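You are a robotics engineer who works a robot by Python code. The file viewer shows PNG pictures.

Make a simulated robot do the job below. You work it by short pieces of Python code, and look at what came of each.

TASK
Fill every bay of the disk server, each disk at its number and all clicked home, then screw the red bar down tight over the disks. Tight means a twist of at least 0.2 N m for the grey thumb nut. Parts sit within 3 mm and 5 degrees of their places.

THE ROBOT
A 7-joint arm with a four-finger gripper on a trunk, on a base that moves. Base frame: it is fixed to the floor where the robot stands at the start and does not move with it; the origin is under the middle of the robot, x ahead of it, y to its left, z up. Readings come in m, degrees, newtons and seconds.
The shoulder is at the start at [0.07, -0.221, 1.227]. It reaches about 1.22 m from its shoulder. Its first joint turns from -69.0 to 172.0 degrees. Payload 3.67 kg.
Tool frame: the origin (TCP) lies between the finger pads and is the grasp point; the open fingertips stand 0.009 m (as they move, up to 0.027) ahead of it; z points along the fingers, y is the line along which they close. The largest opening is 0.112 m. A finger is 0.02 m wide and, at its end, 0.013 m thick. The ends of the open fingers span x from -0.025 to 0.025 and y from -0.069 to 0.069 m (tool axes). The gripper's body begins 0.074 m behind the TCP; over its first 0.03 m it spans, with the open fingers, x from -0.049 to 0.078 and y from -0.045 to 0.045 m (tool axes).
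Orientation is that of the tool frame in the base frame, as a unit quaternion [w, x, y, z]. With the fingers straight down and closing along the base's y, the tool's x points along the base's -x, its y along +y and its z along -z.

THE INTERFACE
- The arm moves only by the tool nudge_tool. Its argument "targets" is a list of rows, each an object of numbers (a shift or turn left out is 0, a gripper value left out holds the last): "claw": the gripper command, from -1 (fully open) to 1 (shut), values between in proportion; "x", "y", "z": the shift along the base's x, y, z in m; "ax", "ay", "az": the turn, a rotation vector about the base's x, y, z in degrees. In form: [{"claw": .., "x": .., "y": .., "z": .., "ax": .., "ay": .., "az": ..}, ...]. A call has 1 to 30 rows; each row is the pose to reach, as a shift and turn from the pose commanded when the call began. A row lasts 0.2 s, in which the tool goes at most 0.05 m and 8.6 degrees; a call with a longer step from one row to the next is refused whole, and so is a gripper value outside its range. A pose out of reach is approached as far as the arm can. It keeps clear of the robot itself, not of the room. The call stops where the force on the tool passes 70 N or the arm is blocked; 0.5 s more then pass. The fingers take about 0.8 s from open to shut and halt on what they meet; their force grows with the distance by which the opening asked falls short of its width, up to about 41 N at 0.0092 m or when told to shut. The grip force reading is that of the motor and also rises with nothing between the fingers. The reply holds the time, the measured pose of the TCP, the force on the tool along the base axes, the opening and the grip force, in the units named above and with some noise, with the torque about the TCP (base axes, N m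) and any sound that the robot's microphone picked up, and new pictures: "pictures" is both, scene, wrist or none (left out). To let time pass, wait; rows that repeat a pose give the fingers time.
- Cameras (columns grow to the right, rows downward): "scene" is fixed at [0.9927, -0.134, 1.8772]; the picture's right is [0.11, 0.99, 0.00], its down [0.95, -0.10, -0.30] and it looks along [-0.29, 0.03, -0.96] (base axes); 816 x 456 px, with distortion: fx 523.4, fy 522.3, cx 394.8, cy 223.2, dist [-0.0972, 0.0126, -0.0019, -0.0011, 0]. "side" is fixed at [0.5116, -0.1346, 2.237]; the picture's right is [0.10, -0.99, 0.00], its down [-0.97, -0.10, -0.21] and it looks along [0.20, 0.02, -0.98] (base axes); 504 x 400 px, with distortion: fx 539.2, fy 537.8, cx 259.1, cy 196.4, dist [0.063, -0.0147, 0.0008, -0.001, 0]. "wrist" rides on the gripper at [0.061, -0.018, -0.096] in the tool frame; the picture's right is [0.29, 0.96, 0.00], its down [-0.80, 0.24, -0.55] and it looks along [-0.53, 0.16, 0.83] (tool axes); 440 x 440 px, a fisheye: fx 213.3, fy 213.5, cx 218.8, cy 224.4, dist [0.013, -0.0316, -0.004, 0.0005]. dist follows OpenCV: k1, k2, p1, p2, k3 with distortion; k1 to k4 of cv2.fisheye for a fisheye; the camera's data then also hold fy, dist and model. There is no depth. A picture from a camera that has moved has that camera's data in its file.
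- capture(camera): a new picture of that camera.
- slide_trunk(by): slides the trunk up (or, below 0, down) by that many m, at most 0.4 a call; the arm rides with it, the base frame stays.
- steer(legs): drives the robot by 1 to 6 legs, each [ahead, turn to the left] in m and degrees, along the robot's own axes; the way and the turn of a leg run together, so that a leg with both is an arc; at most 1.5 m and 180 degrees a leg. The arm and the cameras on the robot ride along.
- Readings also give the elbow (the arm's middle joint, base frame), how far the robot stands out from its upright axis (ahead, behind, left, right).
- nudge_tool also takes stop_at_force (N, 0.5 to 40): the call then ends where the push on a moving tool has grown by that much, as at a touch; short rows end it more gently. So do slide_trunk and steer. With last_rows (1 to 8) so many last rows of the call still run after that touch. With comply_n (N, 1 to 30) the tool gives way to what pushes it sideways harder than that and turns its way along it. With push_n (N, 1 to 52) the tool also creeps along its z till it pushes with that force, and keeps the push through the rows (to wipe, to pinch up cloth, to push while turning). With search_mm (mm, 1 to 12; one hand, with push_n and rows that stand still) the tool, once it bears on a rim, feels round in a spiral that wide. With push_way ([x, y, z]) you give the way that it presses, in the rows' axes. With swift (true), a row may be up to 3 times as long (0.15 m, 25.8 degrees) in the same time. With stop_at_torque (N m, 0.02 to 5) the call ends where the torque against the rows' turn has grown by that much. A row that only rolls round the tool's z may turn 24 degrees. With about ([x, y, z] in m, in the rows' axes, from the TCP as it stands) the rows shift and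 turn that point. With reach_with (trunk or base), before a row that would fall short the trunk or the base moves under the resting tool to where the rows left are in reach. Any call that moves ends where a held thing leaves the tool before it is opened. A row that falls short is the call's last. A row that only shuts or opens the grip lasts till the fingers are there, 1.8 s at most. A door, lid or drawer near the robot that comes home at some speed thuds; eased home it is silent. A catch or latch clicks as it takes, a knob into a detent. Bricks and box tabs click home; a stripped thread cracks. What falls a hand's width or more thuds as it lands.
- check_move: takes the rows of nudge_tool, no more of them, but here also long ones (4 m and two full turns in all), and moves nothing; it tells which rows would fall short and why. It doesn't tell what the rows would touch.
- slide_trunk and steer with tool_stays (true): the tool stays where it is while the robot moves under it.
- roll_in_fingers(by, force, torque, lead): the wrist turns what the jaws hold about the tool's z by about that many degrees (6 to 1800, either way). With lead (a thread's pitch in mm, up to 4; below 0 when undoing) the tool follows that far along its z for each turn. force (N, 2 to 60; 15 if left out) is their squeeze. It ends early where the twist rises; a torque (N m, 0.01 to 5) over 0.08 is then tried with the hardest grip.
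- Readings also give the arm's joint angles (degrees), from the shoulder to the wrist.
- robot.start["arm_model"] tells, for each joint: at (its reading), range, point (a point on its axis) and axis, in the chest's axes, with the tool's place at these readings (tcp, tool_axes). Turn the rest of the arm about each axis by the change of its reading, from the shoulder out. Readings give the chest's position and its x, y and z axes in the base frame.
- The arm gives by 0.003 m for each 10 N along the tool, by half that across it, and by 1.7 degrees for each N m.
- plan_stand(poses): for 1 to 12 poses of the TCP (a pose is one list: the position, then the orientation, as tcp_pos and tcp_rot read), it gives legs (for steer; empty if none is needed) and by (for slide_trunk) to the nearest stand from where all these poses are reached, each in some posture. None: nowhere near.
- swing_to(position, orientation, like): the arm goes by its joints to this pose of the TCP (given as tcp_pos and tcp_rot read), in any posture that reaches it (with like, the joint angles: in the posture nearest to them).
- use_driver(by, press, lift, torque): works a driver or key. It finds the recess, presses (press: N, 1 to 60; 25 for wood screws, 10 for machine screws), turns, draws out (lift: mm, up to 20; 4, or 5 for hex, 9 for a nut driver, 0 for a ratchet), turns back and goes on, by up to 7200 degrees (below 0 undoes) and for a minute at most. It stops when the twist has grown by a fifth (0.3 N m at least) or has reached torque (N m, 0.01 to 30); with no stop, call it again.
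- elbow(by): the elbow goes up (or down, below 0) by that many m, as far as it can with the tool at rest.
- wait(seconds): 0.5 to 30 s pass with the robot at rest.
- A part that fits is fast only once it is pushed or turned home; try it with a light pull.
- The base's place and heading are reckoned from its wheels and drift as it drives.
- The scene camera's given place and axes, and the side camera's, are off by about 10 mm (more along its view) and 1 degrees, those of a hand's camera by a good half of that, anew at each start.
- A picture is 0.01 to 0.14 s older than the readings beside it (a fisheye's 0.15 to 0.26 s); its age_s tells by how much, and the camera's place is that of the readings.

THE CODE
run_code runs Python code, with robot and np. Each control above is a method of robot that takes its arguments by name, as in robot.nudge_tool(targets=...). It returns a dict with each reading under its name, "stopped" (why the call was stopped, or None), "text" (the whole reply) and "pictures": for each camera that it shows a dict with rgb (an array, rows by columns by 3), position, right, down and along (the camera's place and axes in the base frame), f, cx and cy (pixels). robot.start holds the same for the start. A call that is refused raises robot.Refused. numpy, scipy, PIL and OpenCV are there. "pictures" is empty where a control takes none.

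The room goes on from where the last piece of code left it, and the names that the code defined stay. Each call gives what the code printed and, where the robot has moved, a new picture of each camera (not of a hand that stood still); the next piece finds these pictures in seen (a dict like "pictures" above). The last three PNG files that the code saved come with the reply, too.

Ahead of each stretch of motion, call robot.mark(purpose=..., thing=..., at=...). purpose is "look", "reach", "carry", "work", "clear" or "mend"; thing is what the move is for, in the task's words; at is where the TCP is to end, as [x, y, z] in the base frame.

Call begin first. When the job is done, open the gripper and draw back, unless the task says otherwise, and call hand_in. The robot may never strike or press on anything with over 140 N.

Request:
begin()

```text
The code runs in /workdir/runs/start0.
clock: 0.0
tcp_pos: [0.6491, -0.2191, 1.195]
tcp_rot: [-0.001, 0.0, 1.0, 0.0]
force: [0.6, -0.2, 0.0]
moment: [-0.02, -0.04, 0.02]
finger_gap: 0.112
gripper_force: 0.1
joint angles: [161.8, -2.1, -1.2, 113.6, 3.2, -48.2, -2.6]
elbow: [0.267, -0.2037, 1.7078]
trunk travel left (down, up): [-0.675, 0.165]
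robot x, y, heading: [0.0004, -0.003, 0.0]
stands out: [0.706, 0.28, 0.3, 0.3]
chest position: [-0.0004, -0.0012, 1.2274]
chest axes: [[1.0, 0.0, -0.0001], [0.0, 1.0, 0.0003], [0.0001, -0.0003, 1.0]]
at 0 s; pictures: scene, wrist, side
```

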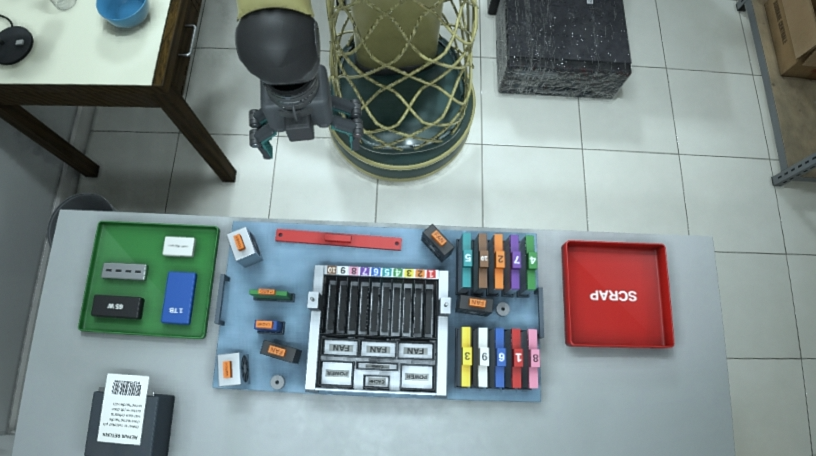

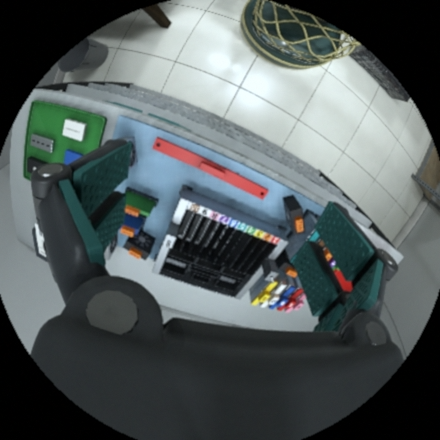

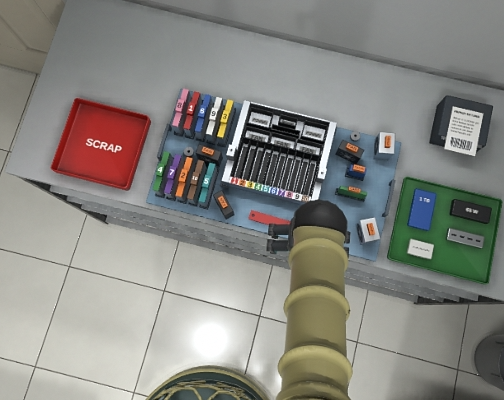

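```python
import cv2, json
from PIL import Image
s=robot.start
print(s.keys())
print(s['arm_model'])
for k,p in s['pictures'].items():
    print(k,{a:(b if a!='rgb' else b.shape) for a,b in p.items()})
def crop(p,x0,y0,x1,y1,k,name):
    im=p['rgb'] if isinstance(p,dict) else p
    c=cv2.resize(im[y0:y1,x0:x1],None,fx=k,fy=k,interpolation=cv2.INTER_CUBIC)
    Image.fromarray(c).save(name)
crop(s['pictures']['scene'],200,205,560,415,4,'a.png')
crop(s['pictures']['side'],135,70,415,270,5,'b.png')
crop(s['pictures']['wrist'],100,120,340,330,5,'c.png')
```

```text
dict_keys(['stopped', 'text', 'clock', 'tcp_pos', 'tcp_rot', 'force', 'moment', 'finger_gap', 'gripper_force', 'joint angles', 'elbow', 'trunk travel left (down, up)', 'robot x, y, heading', 'stands out', 'chest position', 'chest axes', 'pictures', 'arm_model'])
{'at': [161.75, -2.11, -1.21, 113.62, 3.19, -48.19, -2.6], 'range': [[-66.0, 170.0], [-23.0, 147.0], [-147.0, 147.0], [2.0, 144.0], [-164.0, 164.0], [-115.0, 115.0], [-172.0, 172.0]], 'point': [[0.0698, -0.1358, 0.0001], [0.0698, -0.2212, 0.0002], [0.1186, -0.2154, 0.1482], [0.2672, -0.2026, 0.4823], [0.406, -0.207, 0.4072], [0.6491, -0.2181, 0.1897], [0.6492, -0.2182, 0.1347]], 'axis': [[0.0, -1.0, 0.0003], [0.9498, -0.0001, -0.313], [0.3127, 0.0371, 0.9491], [0.0085, 0.9991, -0.0419], [0.7449, -0.0343, -0.6663], [-0.0456, -0.999, 0.0004], [0.0005, -0.0004, -1.0]], 'slides': [False, False, False, False, False, False, False], 'tcp': [0.6493, -0.2182, -0.0318], 'tool_axes': [[-1.0, 0.0001, -0.0005], [0.0001, 1.0, -0.0004], [0.0005, -0.0004, -1.0]]}
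scene {'position': array([ 0.9927, -0.134 ,  1.8772]), 'right': array([0.1071, 0.9942, 0.    ]), 'down': array([ 0.9499, -0.1023, -0.2955]), 'along': array([-0.2938,  0.0317, -0.9553]), 'f': 523.4, 'cx': 394.8, 'cy': 223.2, 'fy': 522.3, 'dist': array([-0.0972,  0.0126, -0.0019, -0.0011,  0.    ]), 'model': 'radial', 'age_s': 0.104, 'rgb': (456, 816, 3)}
wrist {'position': array([ 0.5886, -0.2372,  1.2925]), 'right': array([-0.2874,  0.9578,  0.    ]), 'down': array([0.7972, 0.2392, 0.5542]), 'along': array([ 0.5309,  0.1593, -0.8324]), 'f': 213.3, 'cx': 218.8, 'cy': 224.4, 'fy': 213.5, 'dist': array([ 0.013 , -0.0316, -0.004 ,  0.0005]), 'model': 'fisheye', 'age_s': 0.187, 'rgb': (440, 440, 3)}
side {'position': array([ 0.5116, -0.1346,  2.237 ]), 'right': array([ 0.1032, -0.9947,  0.    ]), 'down': array([-0.9733, -0.101 , -0.206 ]), 'along': array([ 0.2049,  0.0213, -0.9786]), 'f': 539.2, 'cx': 259.1, 'cy': 196.4, 'fy': 537.8, 'dist': array([ 0.063 , -0.0147,  0.0008, -0.001 ,  0.    ]), 'model': 'radial', 'age_s': 0.109, 'rgb': (400, 504, 3)}
at 0 s; pictures: a.png, b.png, c.png
```

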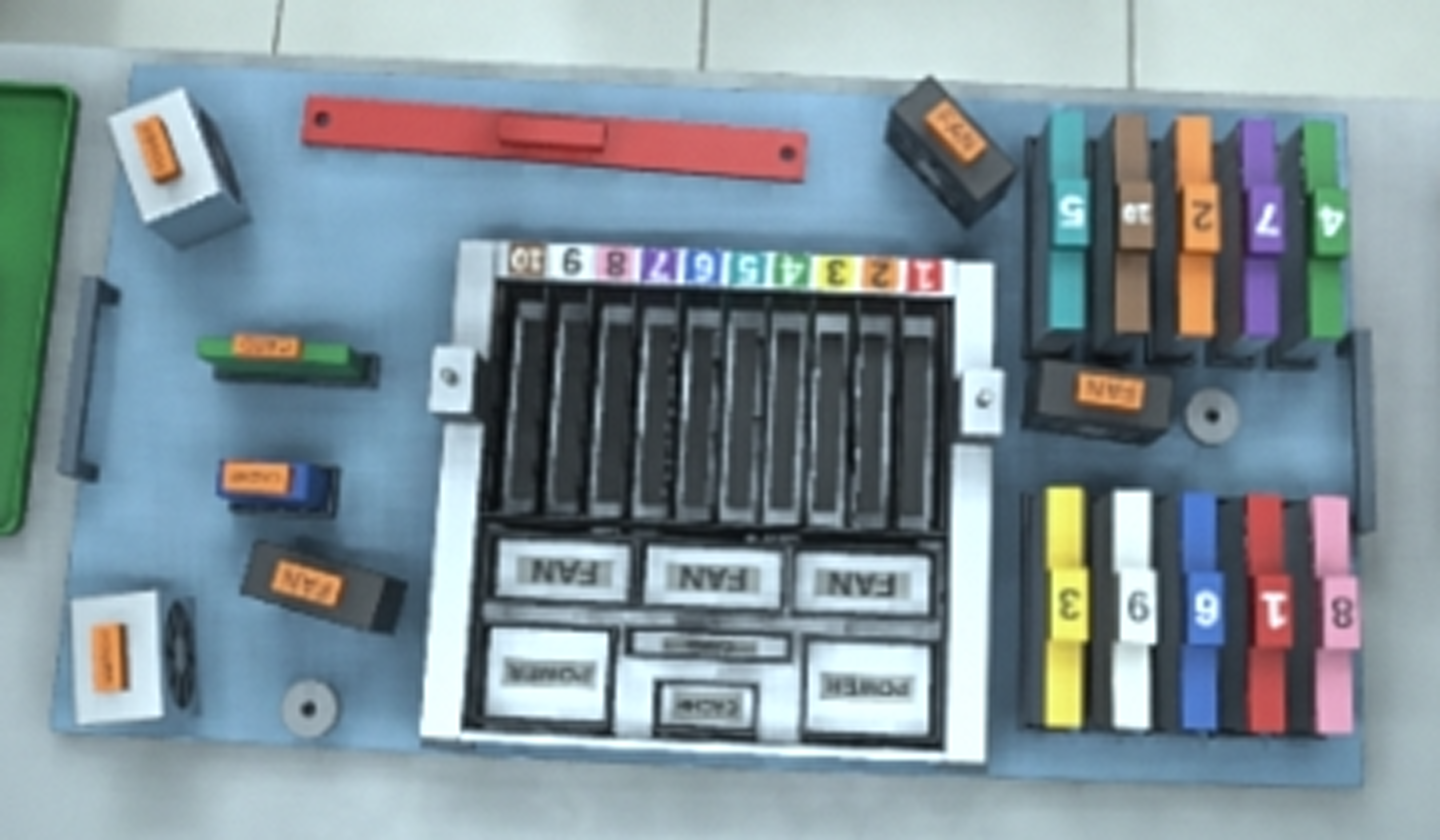

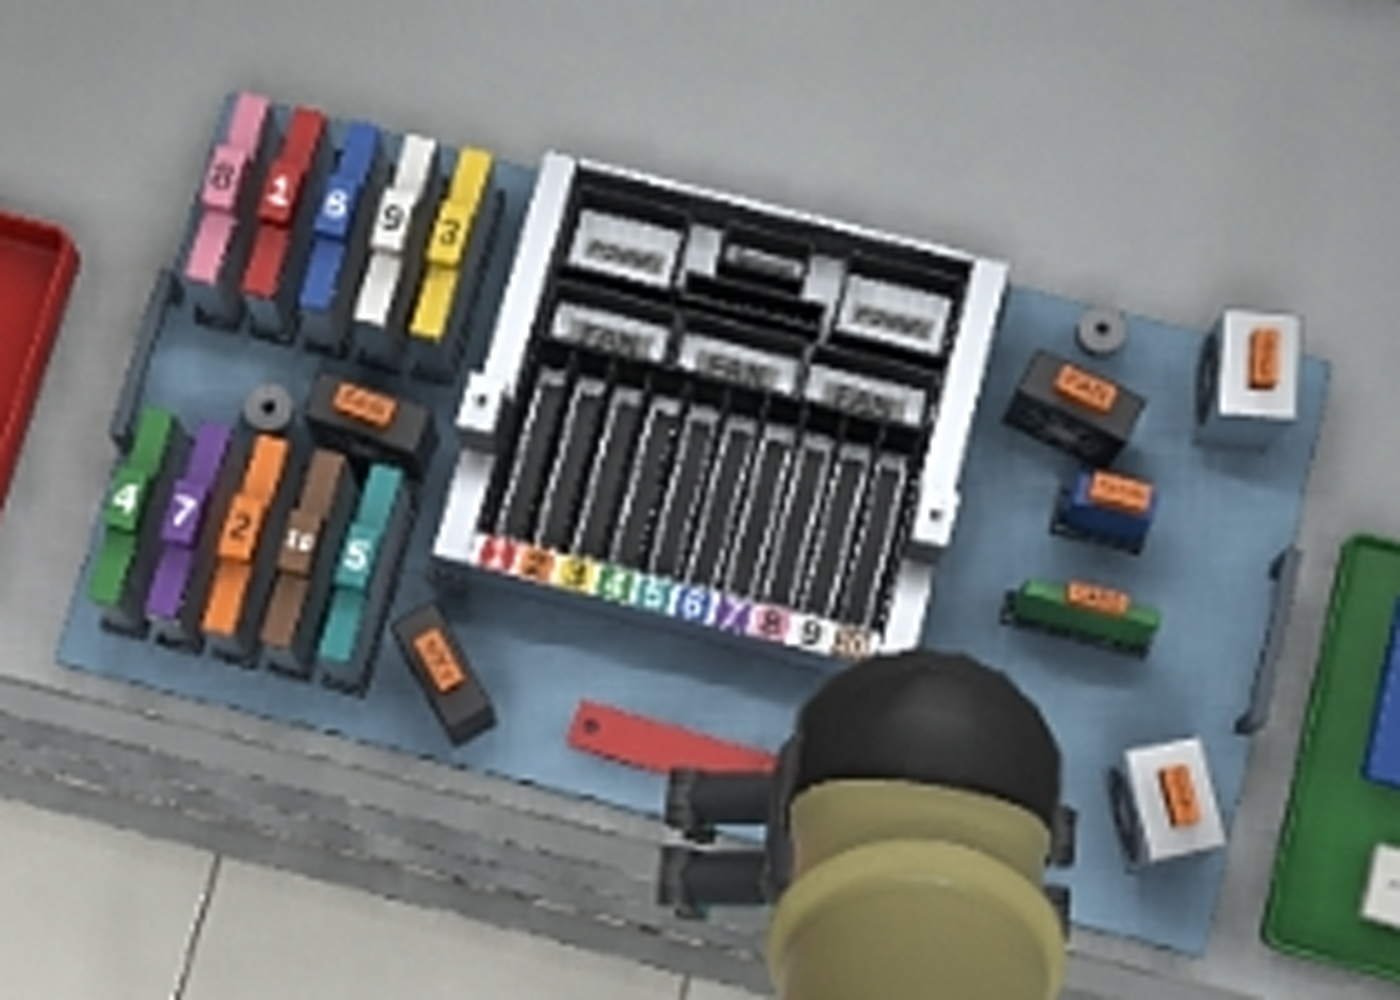

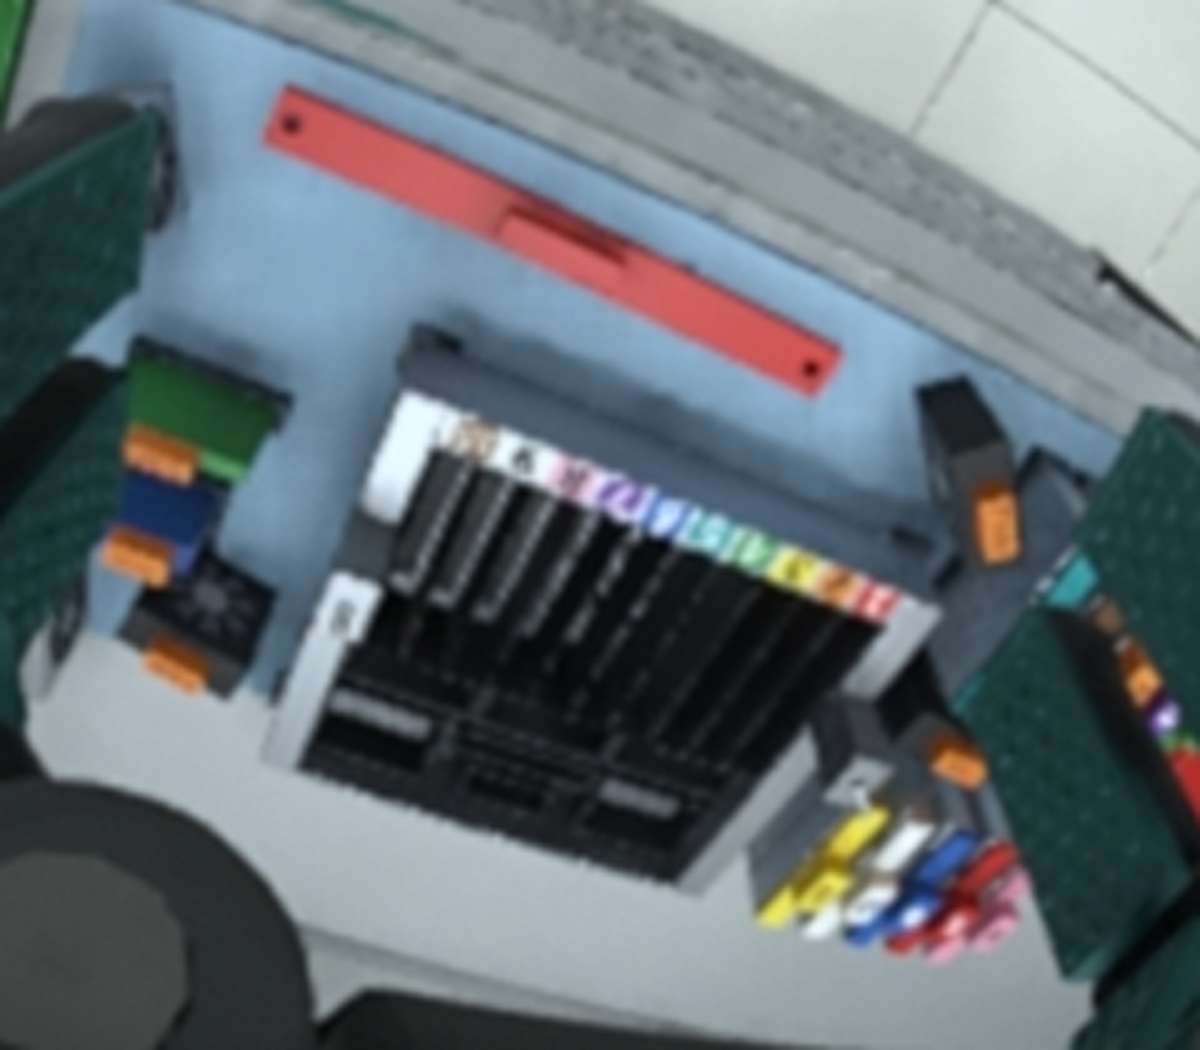

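```python
def cap(cam,n=6):
    ims=[]
    for i in range(n):
        r=robot.capture(camera=cam)
        p=r['pictures'][cam]
        ims.append(p['rgb'].astype(np.float32))
    p=dict(p); p['rgb']=np.clip(np.mean(ims,0)+.5,0,255).astype(np.uint8); p['all']=ims
    return p,r
S0,r=cap('scene',8); print(r['text'])
D0,r=cap('side',8)
W0,r=cap('wrist',8); print(r['text'])
print(np.std(S0['all'],0).mean(),np.std(D0['all'],0).mean(),np.std(W0['all'],0).mean())
def crop(p,x0,y0,x1,y1,k,name,grid=10,gam=1.0,pts=None):
    im=p['rgb'] if isinstance(p,dict) else p
    c=cv2.resize(im[y0:y1,x0:x1],None,fx=k,fy=k,interpolation=cv2.INTER_LANCZOS4)
    if gam!=1: c=(255*(c/255.)**gam).astype(np.uint8)
    c=np.ascontiguousarray(c)
    if grid:
        for x in range((x0//grid+1)*grid,x1,grid):
            X=int((x-x0+.5)*k); cv2.line(c,(X,0),(X,8),(255,255,0),1); cv2.putText(c,str(x),(X-12,20),0,.4,(255,255,0),1)
        for y in range((y0//grid+1)*grid,y1,grid):
            Y=int((y-y0+.5)*k); cv2.line(c,(0,Y),(8,Y),(255,255,0),1); cv2.putText(c,str(y),(10,Y+4),0,.4,(255,255,0),1)
    if pts is not None:
        for q in pts:
            cv2.circle(c,(int((q[0]-x0+.5)*k),int((q[1]-y0+.5)*k)),2,(255,0,255),-1)
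    Image.fromarray(c).save(name)
crop(S0,295,255,460,405,8,'a.png',gam=.7)
crop(S0,410,215,555,405,7,'b.png',gam=.7)
crop(S0,205,215,325,400,7,'c.png',gam=.7)
```

```text
taken
taken
0.70932734 0.6999479 4.4254465
at 0 s; pictures: a.png, b.png, c.png
```

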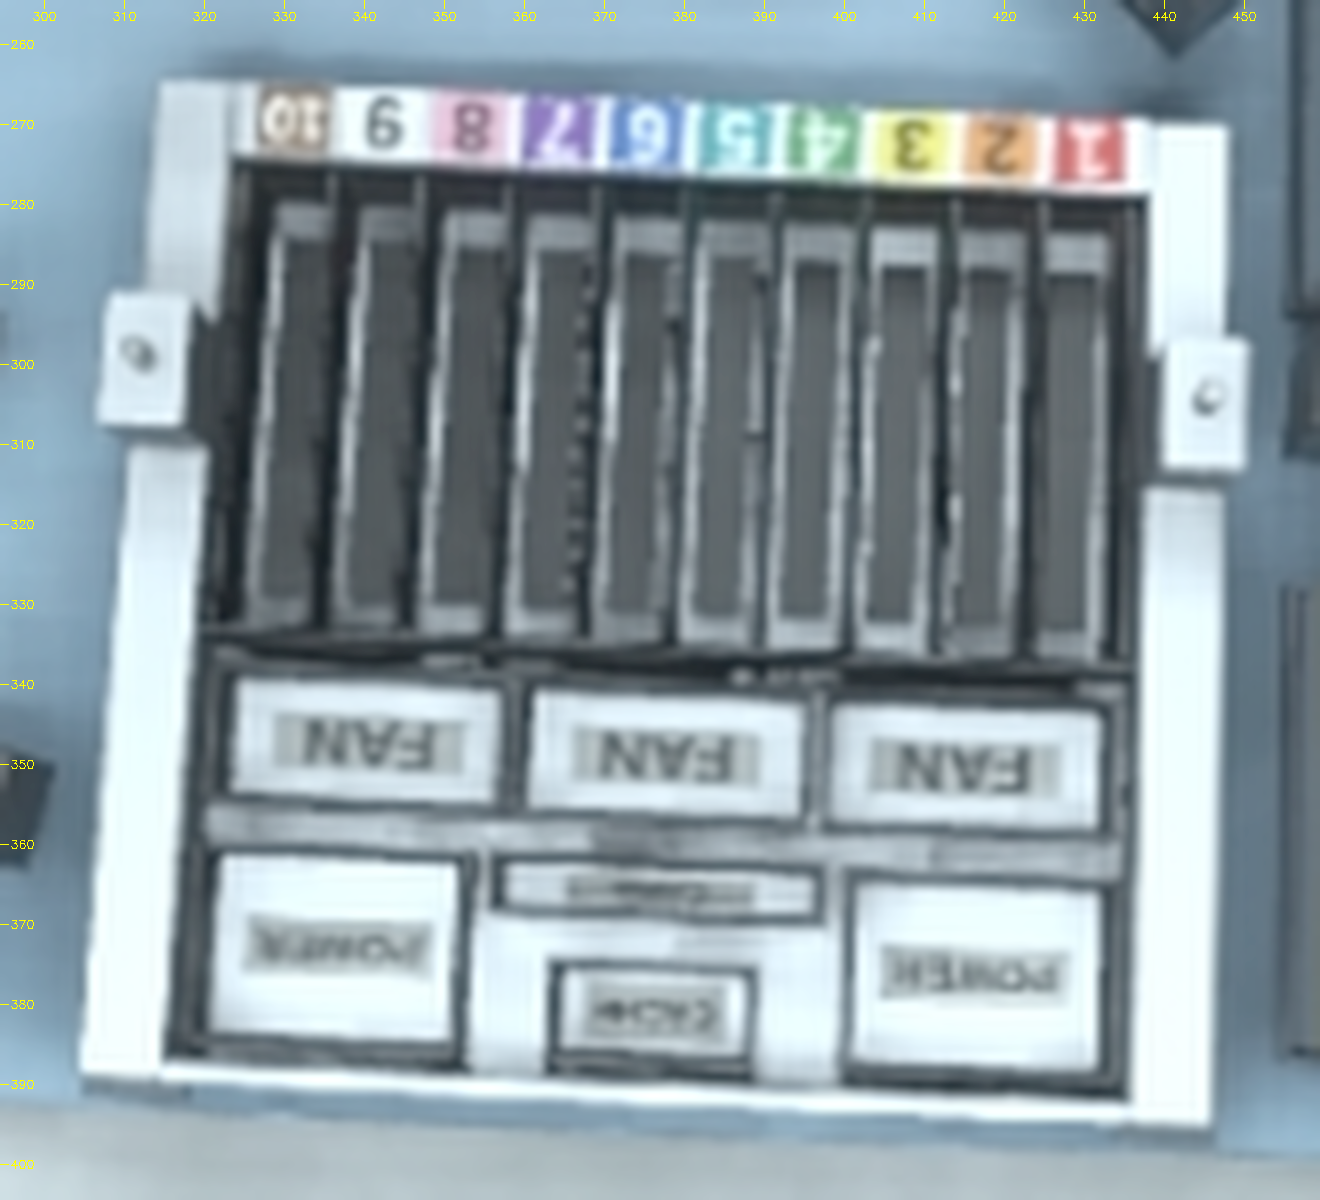

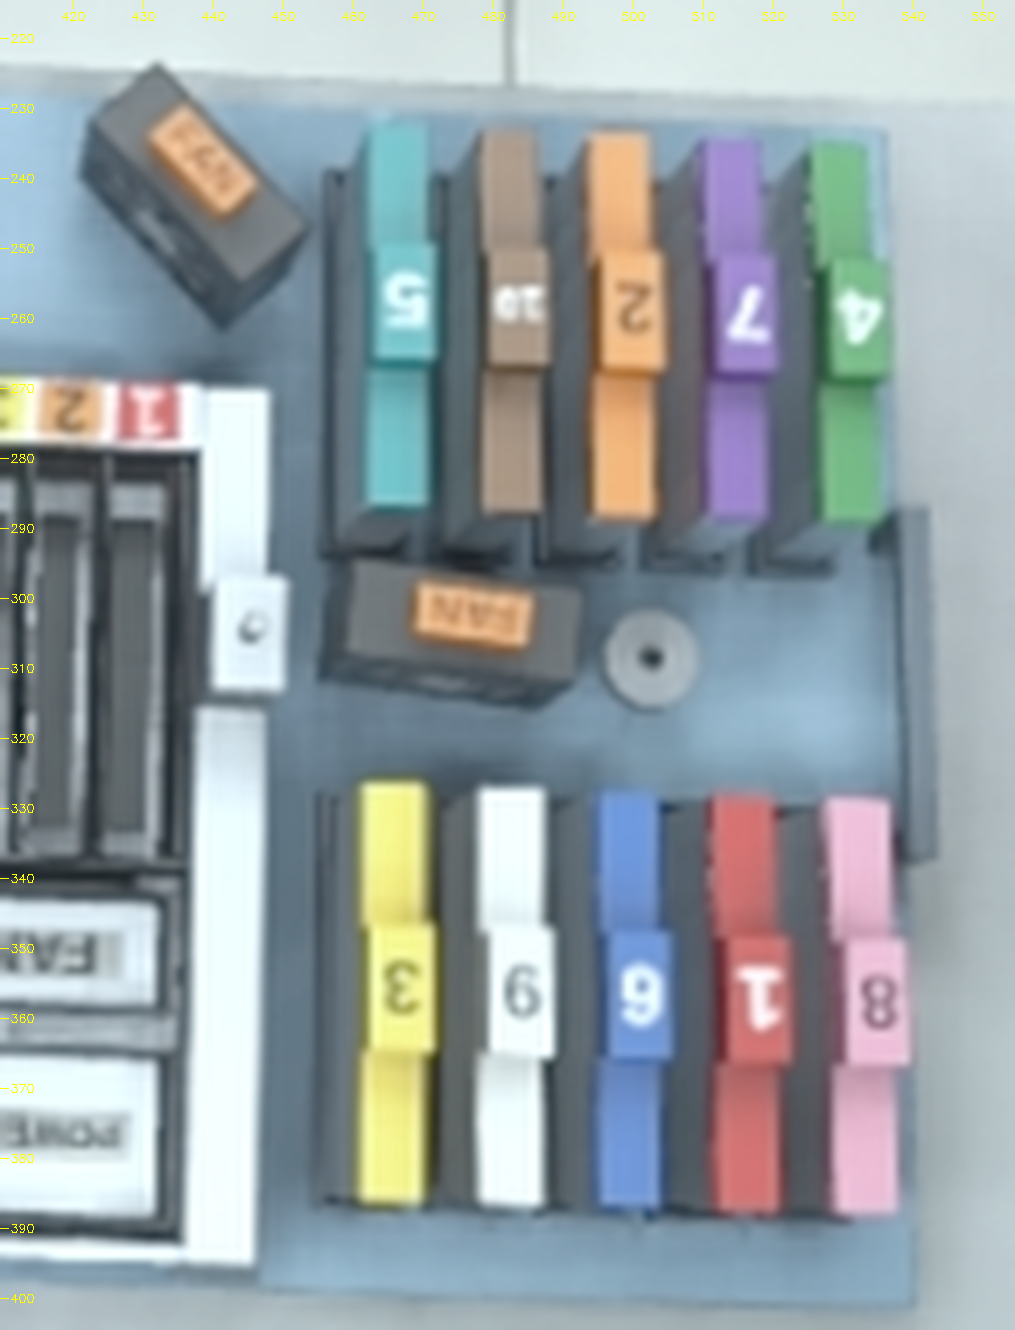

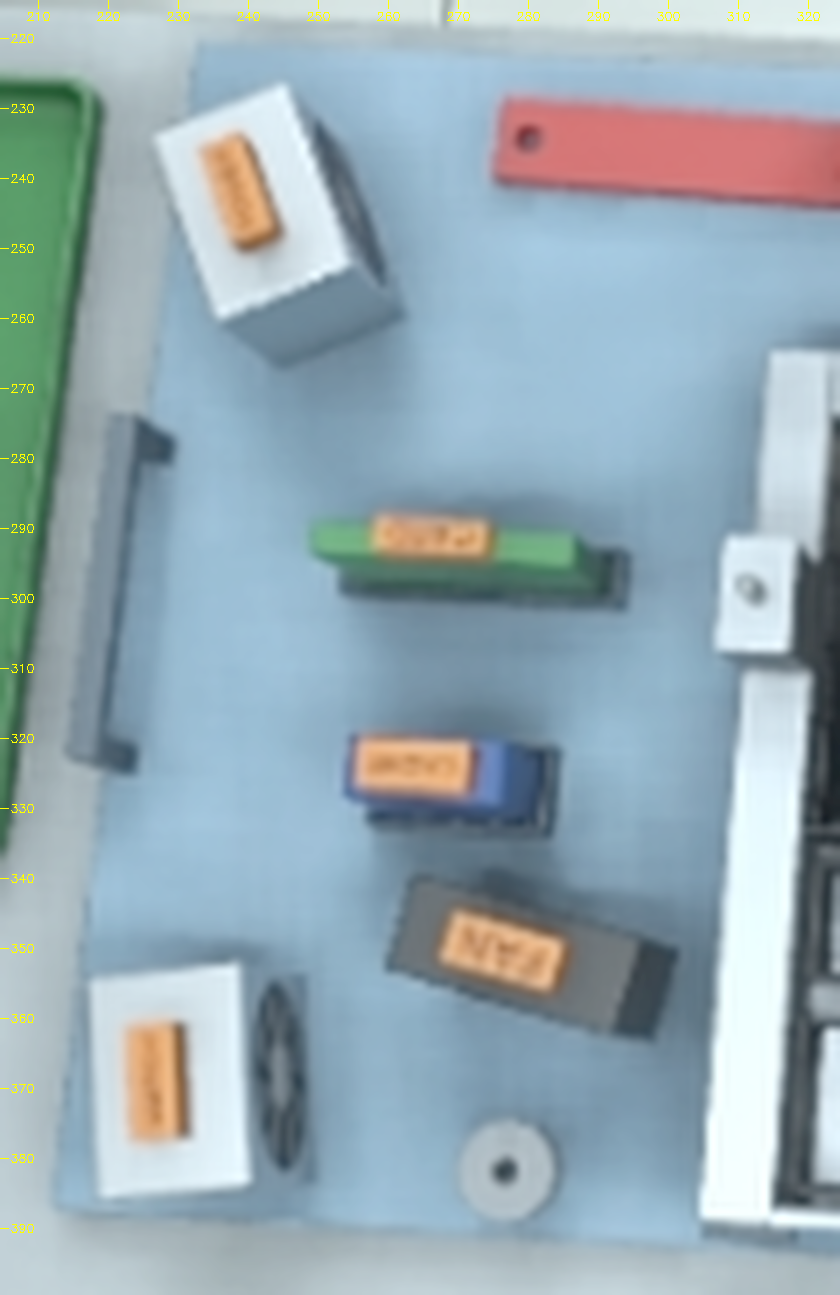

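```python
crop(D0,215,92,345,212,10,'a.png',gam=.7)
crop(D0,140,80,245,225,9,'b.png',gam=.7)
crop(D0,320,115,410,260,9,'c.png',gam=.7)
```

```text
at 0 s; pictures: a.png, b.png, c.png
```

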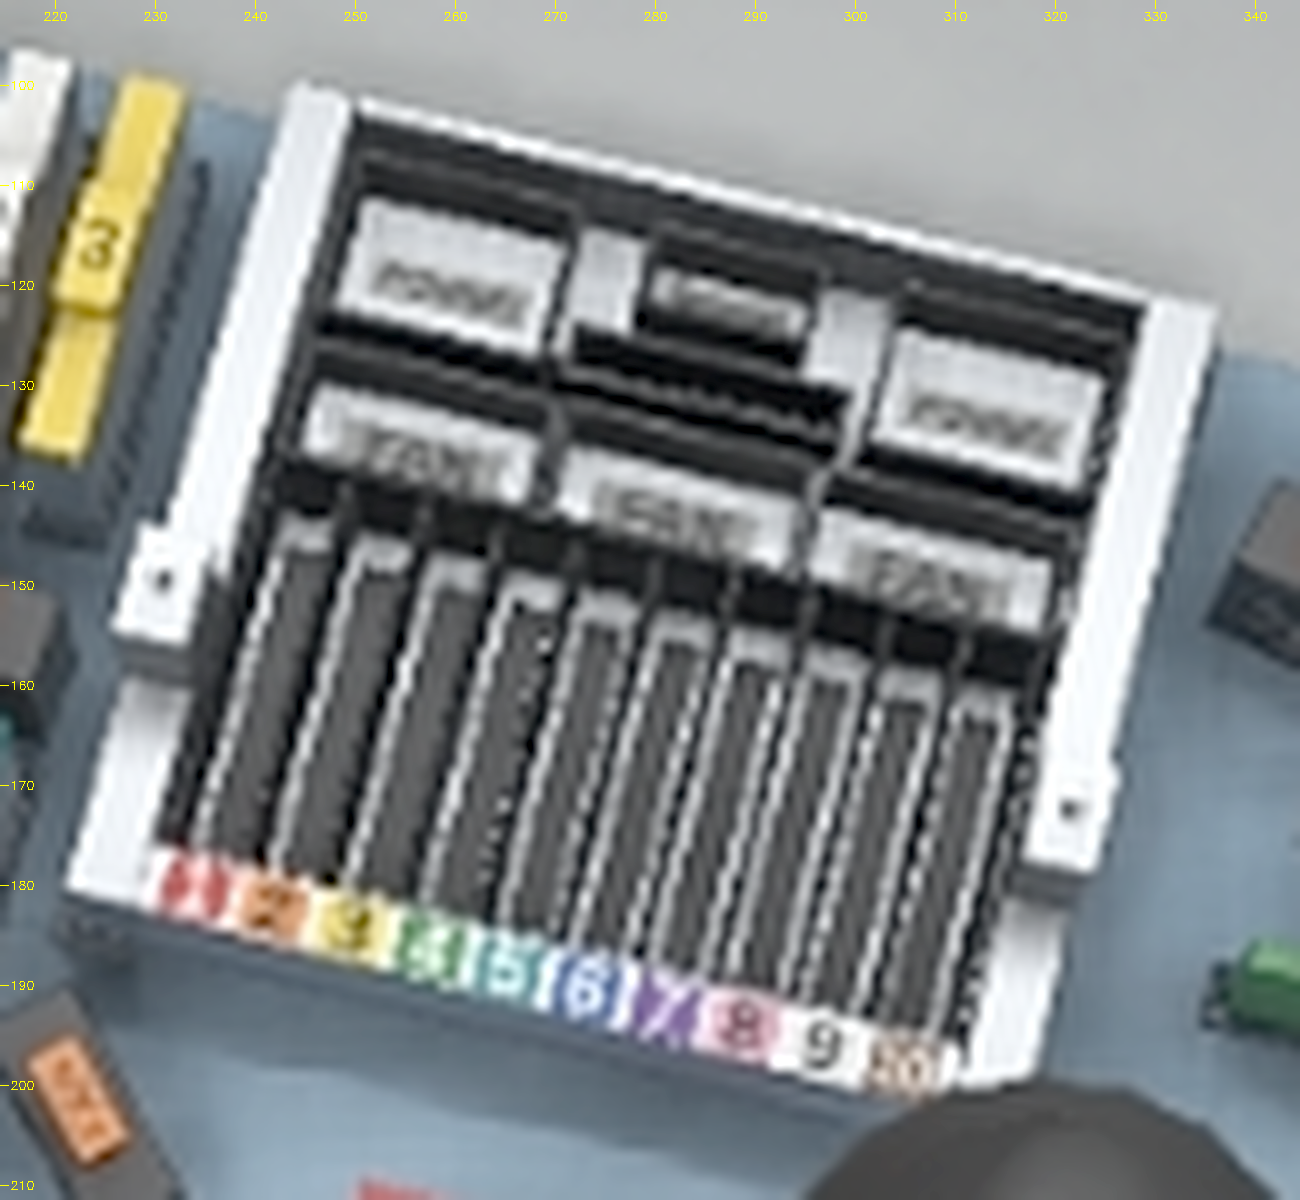

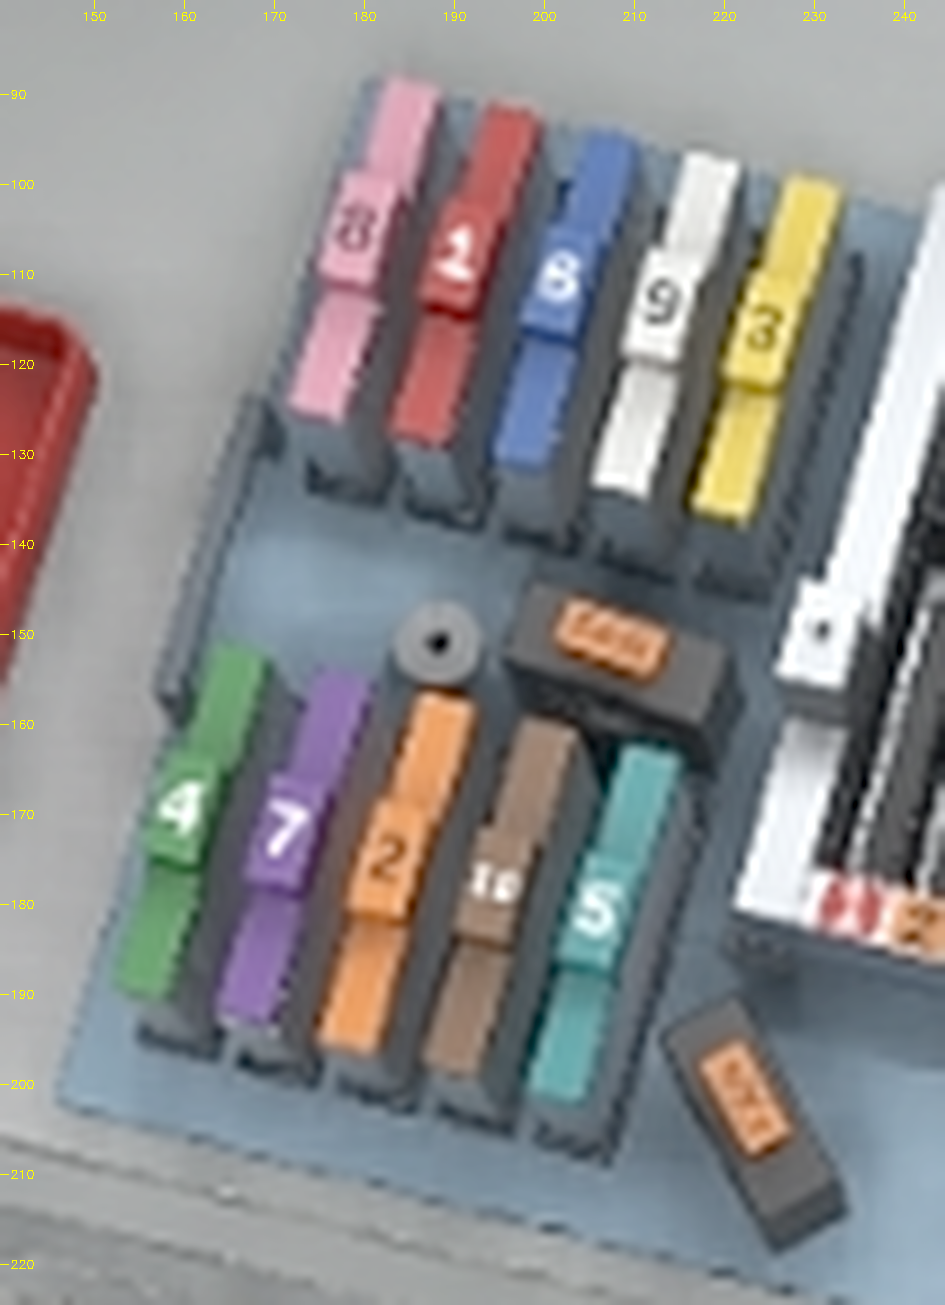

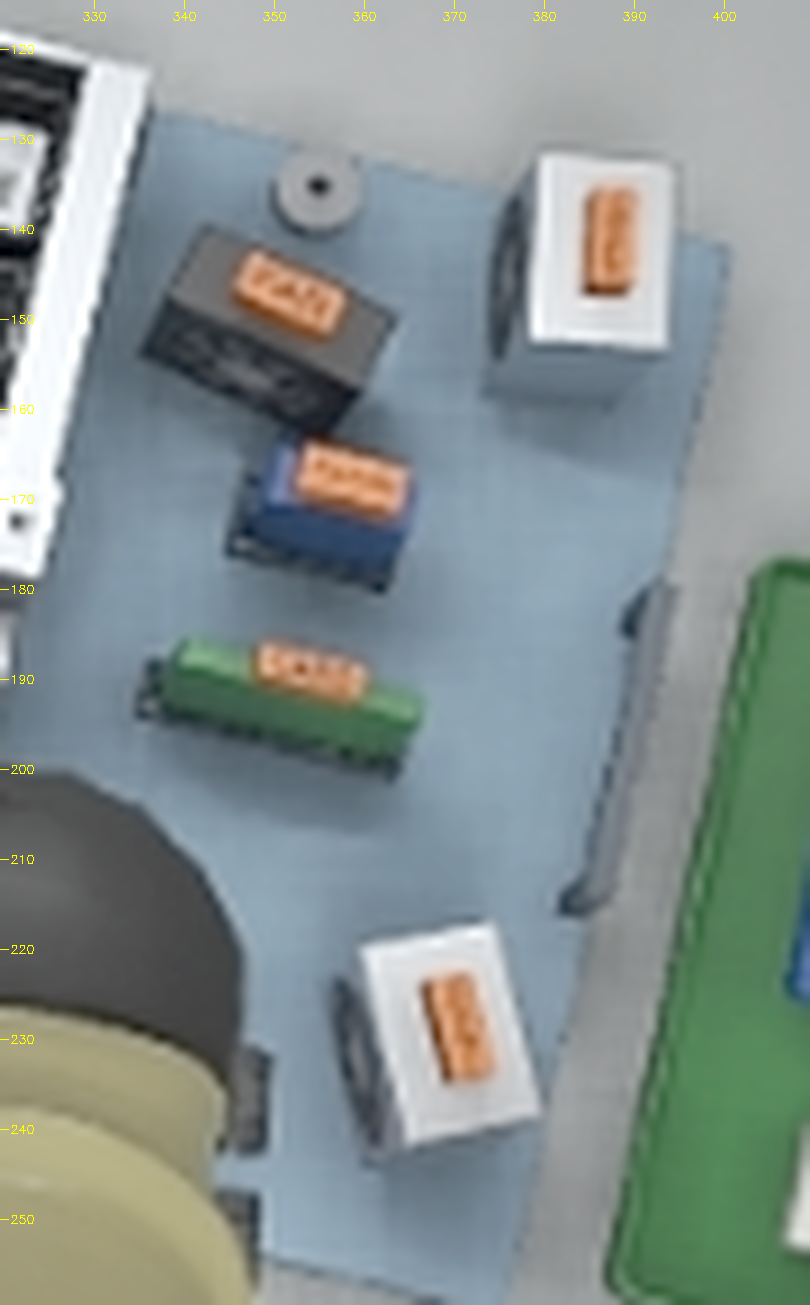

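```python
crop(W0,110,125,330,320,6,'a.png',gam=.6)
c=cv2.rotate(S0['rgb'][365:456,80:180],cv2.ROTATE_180)
crop(c,0,0,100,91,9,'b.png',grid=0)
crop(S0,265,220,415,260,9,'c.png',gam=.8)
```

```text
at 0 s; pictures: a.png, b.png, c.png
```

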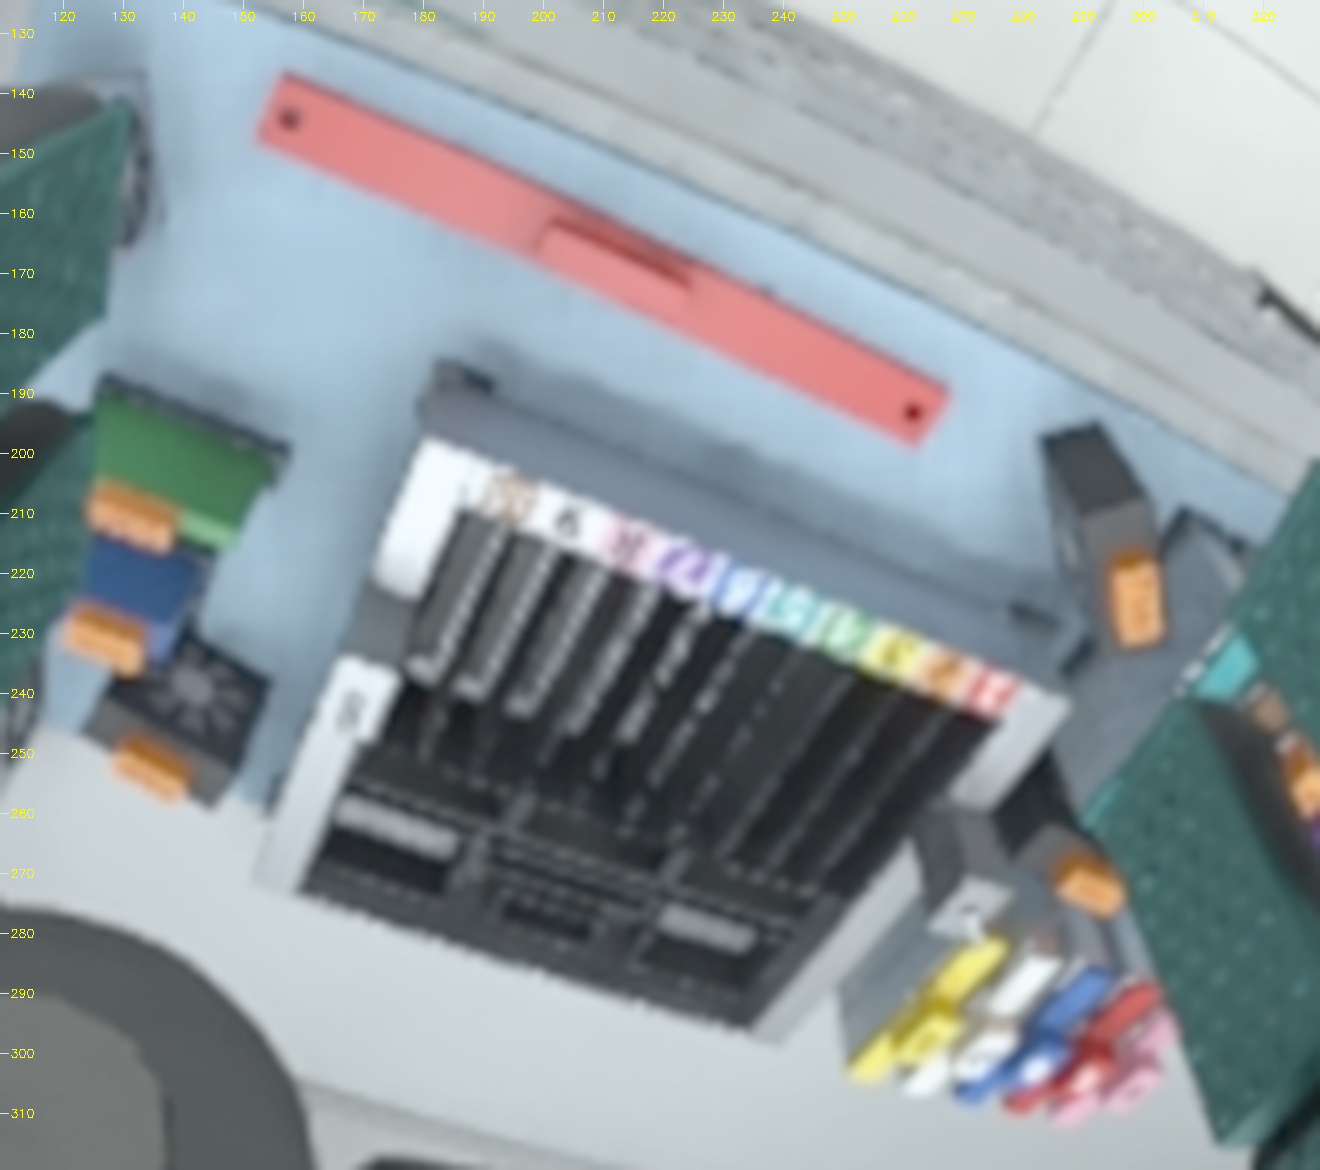

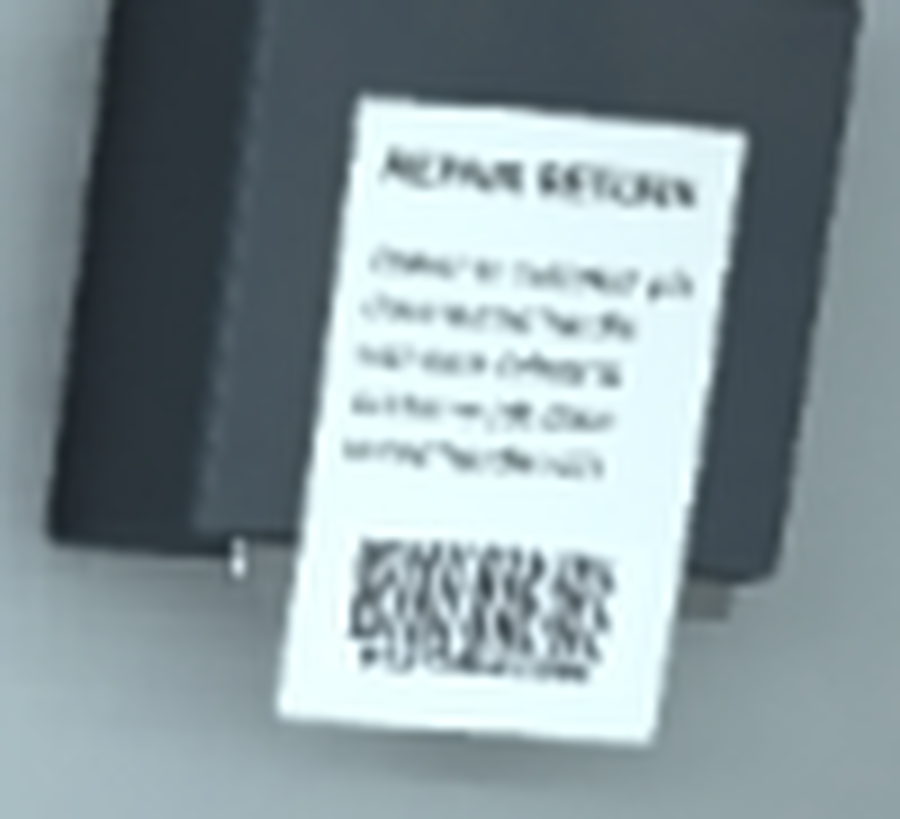

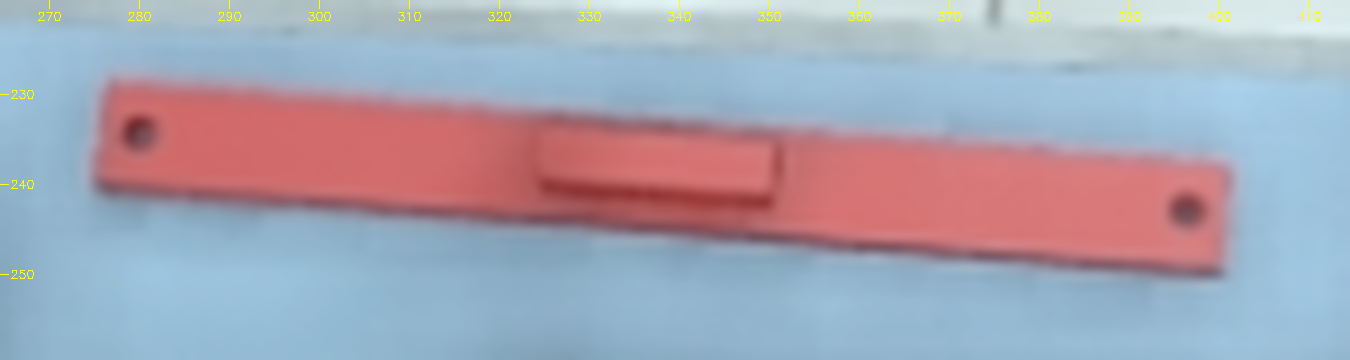

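```python
from scipy.spatial.transform import Rotation as Rot
from scipy.optimize import least_squares
np.set_printoptions(precision=4,suppress=True,linewidth=160)
def camR(p): 
    M=np.array([p['right'],p['down'],p['along']]).T
    u,_,v=np.linalg.svd(M); return u@v
def projc(p,Xc):
    Xc=np.atleast_2d(Xc); d=p['dist']
    if p['model']=='fisheye':
        r=np.hypot(Xc[:,0],Xc[:,1]); th=np.arctan2(r,Xc[:,2])
        td=th*(1+d[0]*th**2+d[1]*th**4+d[2]*th**6+d[3]*th**8)
        s=td/np.maximum(r,1e-12); x=Xc[:,0]*s; y=Xc[:,1]*s
    else:
        a=Xc[:,0]/Xc[:,2]; b=Xc[:,1]/Xc[:,2]; r2=a*a+b*b
        k=1+d[0]*r2+d[1]*r2**2+d[4]*r2**3
        x=a*k+2*d[2]*a*b+d[3]*(r2+2*a*a); y=b*k+d[2]*(r2+2*b*b)+2*d[3]*a*b
    return np.c_[p['f']*x+p['cx'],p['fy']*y+p['cy']]
def unprojc(p,uv):
    uv=np.atleast_2d(np.array(uv,float)); d=p['dist']
    K=np.array([[p['f'],0,p['cx']],[0,p['fy'],p['cy']],[0,0,1]])
    if p['model']=='fisheye':
        x=(uv[:,0]-p['cx'])/p['f']; y=(uv[:,1]-p['cy'])/p['fy']; td=np.hypot(x,y); th=td.copy()
        for i in range(30): th=td/(1+d[0]*th**2+d[1]*th**4+d[2]*th**6+d[3]*th**8)
        s=np.sin(th)/np.maximum(td,1e-12)
        return np.c_[x*s,y*s,np.cos(th)]
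    q=cv2.undistortPoints(uv.reshape(-1,1,2),K,np.array(d)).reshape(-1,2)
    v=np.c_[q,np.ones(len(q))]; return v/np.linalg.norm(v,axis=1)[:,None]
CORR={'scene':np.zeros(6),'side':np.zeros(6),'wrist':np.zeros(6)}
def kind(p): return 'wrist' if p['model']=='fisheye' else ('scene' if p['rgb'].shape[1]==816 else 'side')
def pose(p,c=None):
    if c is None: c=CORR[kind(p)]
    R=camR(p); return np.array(p['position'])+R@c[:3], R@Rot.from_rotvec(c[3:]).as_matrix()
def proj(p,X,c=None):
    t,R=pose(p,c); return projc(p,(np.atleast_2d(X)-t)@R)
def rays(p,uv,c=None):
    t,R=pose(p,c); return t,unprojc(p,uv)@R.T
def onz(p,uv,z):
    t,v=rays(p,uv); return t+v*((z-t[2])/v[:,2])[:,None]
def tri(obs):
    A=np.zeros((3,3));b=np.zeros(3)
    for p,uv in obs:
        t,v=rays(p,uv); v=v[0]; M=np.eye(3)-np.outer(v,v); A+=M; b+=M@t
    X=np.linalg.solve(A,b)
    f=lambda X:np.concatenate([proj(p,X)[0]-uv for p,uv in obs])
    r=least_squares(f,X); return r.x,r.fun
def cp(x0,y0,k): return lambda X,Y:np.array([x0+X/k-.5,y0+Y/k-.5])
sa,sb,sc,sd=cp(295,255,8),cp(410,215,7),cp(205,215,7),cp(265,220,9)
da,db,dc=cp(215,92,10),cp(140,80,9),cp(320,115,9)
wa=cp(110,125,6)
OBS={
'srvNR':[(S0,sa(160,81)),(W0,wa(425,437))],
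'srvNL':[(S0,sa(1228,125)),(D0,da(66,888)),(W0,wa(1070,706))],
'srvFL':[(S0,sa(1211,1125)),(D0,da(296,81)),(W0,wa(780,1045))],
'srvFR':[(S0,sa(80,1076)),(D0,da(1217,305)),(W0,wa(255,880))],
'lab1':[(S0,sa(1090,150)),(D0,da(194,887)),(W0,wa(990,692))],
'lab2':[(S0,sa(1000,146)),(D0,da(273,908)),(W0,wa(942,673))],
'lab3':[(S0,sa(912,143)),(D0,da(352,927)),(W0,wa(894,654))],
'lab4':[(S0,sa(823,139)),(D0,da(430,947)),(W0,wa(844,633))],
'lab5':[(S0,sa(735,136)),(D0,da(508,967)),(W0,wa(792,611))],
'lab6':[(S0,sa(646,132)),(D0,da(587,987)),(W0,wa(738,590))],
'lab7':[(S0,sa(558,128)),(D0,da(665,1006)),(W0,wa(683,567))],
'lab8':[(S0,sa(470,125)),(D0,da(743,1026)),(W0,wa(626,544))],
'lab10':[(S0,sa(294,118)),(D0,da(901,1065)),(W0,wa(510,498))],
'holeR':[(S0,sd(139,133)),(W0,wa(290,119))],
'holeL':[(S0,sd(1187,210)),(W0,wa(913,411)),(D0,np.array([135+591/5-.5,70+725/5-.5]))],
'nutL':[(S0,sb(652,657)),(D0,db(438,642))],
'nutR':[(S0,sc(505,1170)),(D0,dc(319,186))],
'fanA':[(S0,sb(203,161)),(D0,db(745,1098)),(W0,wa(1137,605))],
'fanB':[(S0,sb(474,614)),(D0,db(612,637)),(W0,wa(1092,893))],
'fanC':[(S0,sc(502,950)),(D0,dc(290,292)),(W0,wa(150,775))],
'card':[(S0,sc(431,534)),(D0,dc(312,669)),(W0,wa(130,525))],
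'cache':[(S0,sc(412,765)),(D0,dc(354,477)),(W0,wa(103,648))],
'pwrA':[(S0,sc(238,190)),(D0,dc(461,1026))],
'pwrB':[(S0,sc(150,1081)),(D0,dc(611,237))],
'd5':[(S0,sb(406,300)),(D0,db(597,912))],
'd10':[(S0,sb(520,305)),(D0,db(492,885))],
'd2':[(S0,sb(635,309)),(D0,db(387,858))],
'd7':[(S0,sb(748,313)),(D0,db(283,829))],
'd4':[(S0,sb(861,317)),(D0,db(179,806))],
'd3':[(S0,sb(402,988)),(D0,db(762,327)),(W0,wa(930,1042))],
'd9':[(S0,sb(523,992)),(D0,db(660,302))],
'd6':[(S0,sb(643,995)),(D0,db(559,277))],
'd1':[(S0,sb(762,998)),(D0,db(457,252))],
'd8':[(S0,sb(880,1001)),(D0,db(354,227))],
'matNL':[(S0,sb(887,131)),(D0,db(55,1102))],
'matFR':[(S0,sc(55,1208)),(D0,dc(731,246))],
'studL':[(S0,sa(1209,397)),(D0,da(163,580))],
'studR':[(S0,sa(138,353)),(D0,da(1070,809))],
}
for k,o in OBS.items():
    X,e=tri(o); print(k,X,e.round(1))
```

```text
srvNR [ 0.7705 -0.2557  0.9507] [ 0.4 -0.1 -0.4 -0. ]
srvNL [ 0.8084 -0.0156  0.9505] [1.  0.9 2.2 1.5 1.1 0.4]
srvFL [ 1.0238 -0.0476  0.9476] [1.1 0.6 1.7 1.7 0.3 0.6]
srvFR [ 0.988  -0.2861  0.9472] [1.7 0.5 2.5 1.8 0.1 0.9]
lab1 [ 0.8109 -0.0473  0.9509] [1.1 1.  2.4 1.9 1.  0.6]
lab2 [ 0.8078 -0.0674  0.9512] [1.1 1.  2.5 1.8 1.1 0.6]
lab3 [ 0.8049 -0.087   0.9516] [1.1 0.9 2.4 1.8 1.  0.6]
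lab4 [ 0.8018 -0.1067  0.9518] [1.1 0.8 2.5 1.8 0.9 0.7]
lab5 [ 0.7988 -0.1262  0.9514] [1.2 0.8 2.5 1.8 0.9 0.7]
lab6 [ 0.7958 -0.146   0.9521] [1.2 0.7 2.6 1.8 0.8 0.7]
lab7 [ 0.7928 -0.1655  0.9522] [1.3 0.7 2.6 1.9 0.8 0.8]
lab8 [ 0.7898 -0.185   0.9521] [1.3 0.6 2.7 1.9 0.8 0.8]
lab10 [ 0.784  -0.224   0.9528] [1.5 0.5 2.7 1.9 0.5 0.9]
holeR [ 0.6951 -0.3225  0.9132] [ 0.8  0.  -0.8 -0.2]
holeL [ 0.7369 -0.1012  0.9104] [1.1 0.9 0.9 0.9 2.4 2.1]
nutL [0.8838 0.0787 0.9262] [ 1.6 -0.   2.1  0.6]
nutR [ 0.9692 -0.3369  0.9309] [ 1.6 -0.3  2.3 -0.2]
fanA [ 0.7516 -0.0269  0.972 ] [1.2 1.  2.4 1.6 1.  0.4]
fanB [0.8747 0.0246 0.9718] [1.  0.9 2.  1.6 0.9 0.5]
fanC [ 0.9193 -0.3259  0.9711] [ 1.8  0.5  2.6  1.8 -0.   0.9]
card [ 0.8149 -0.3382  0.9722] [ 1.9  0.4  2.4  1.7 -0.2  0.8]
cache [ 0.8712 -0.3471  0.9658] [ 1.8  0.3  2.5  1.5 -0.1  0.8]
pwrA [ 0.7245 -0.3794  0.9913] [ 1.9 -0.4  2.5 -0.3]
pwrB [ 0.9422 -0.4068  0.9918] [ 1.9 -0.5  2.8 -0.5]
d5 [0.7962 0.0171 0.9919] [ 1.5 -0.1  2.   0.5]
d10 [0.8006 0.0455 0.9915] [ 1.6 -0.   2.1  0.6]
d2 [0.8048 0.0739 0.9917] [ 1.6 -0.   2.1  0.6]
d7 [0.8093 0.1018 0.9931] [ 1.6 -0.   2.1  0.7]
d4 [0.8131 0.1304 0.991 ] [1.6 0.  2.  0.7]
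d3 [ 0.9631 -0.007   0.9825] [1.4 0.6 2.1 1.6 0.4 0.5]
d9 [0.9666 0.0205 0.9918] [ 1.5 -0.   2.2  0.6]
d6 [0.9707 0.0488 0.9918] [ 1.5 -0.   2.1  0.6]
d1 [0.9749 0.0771 0.9915] [1.5 0.  2.1 0.7]
d8 [0.9791 0.1055 0.9908] [1.6 0.  2.2 0.8]
matNL [0.7451 0.1712 0.9094] [1.3 0.  1.6 0.6]
matFR [ 0.9678 -0.455   0.9196] [ 1.6 -0.4  2.3 -0.5]
studL [ 0.8751 -0.0338  1.0074] [ 1.3 -0.1  1.9  0.4]
studR [ 0.8421 -0.254   1.0089] [ 1.9 -0.3  2.7 -0. ]
at 0 s; pictures: none, as the robot has not moved
```

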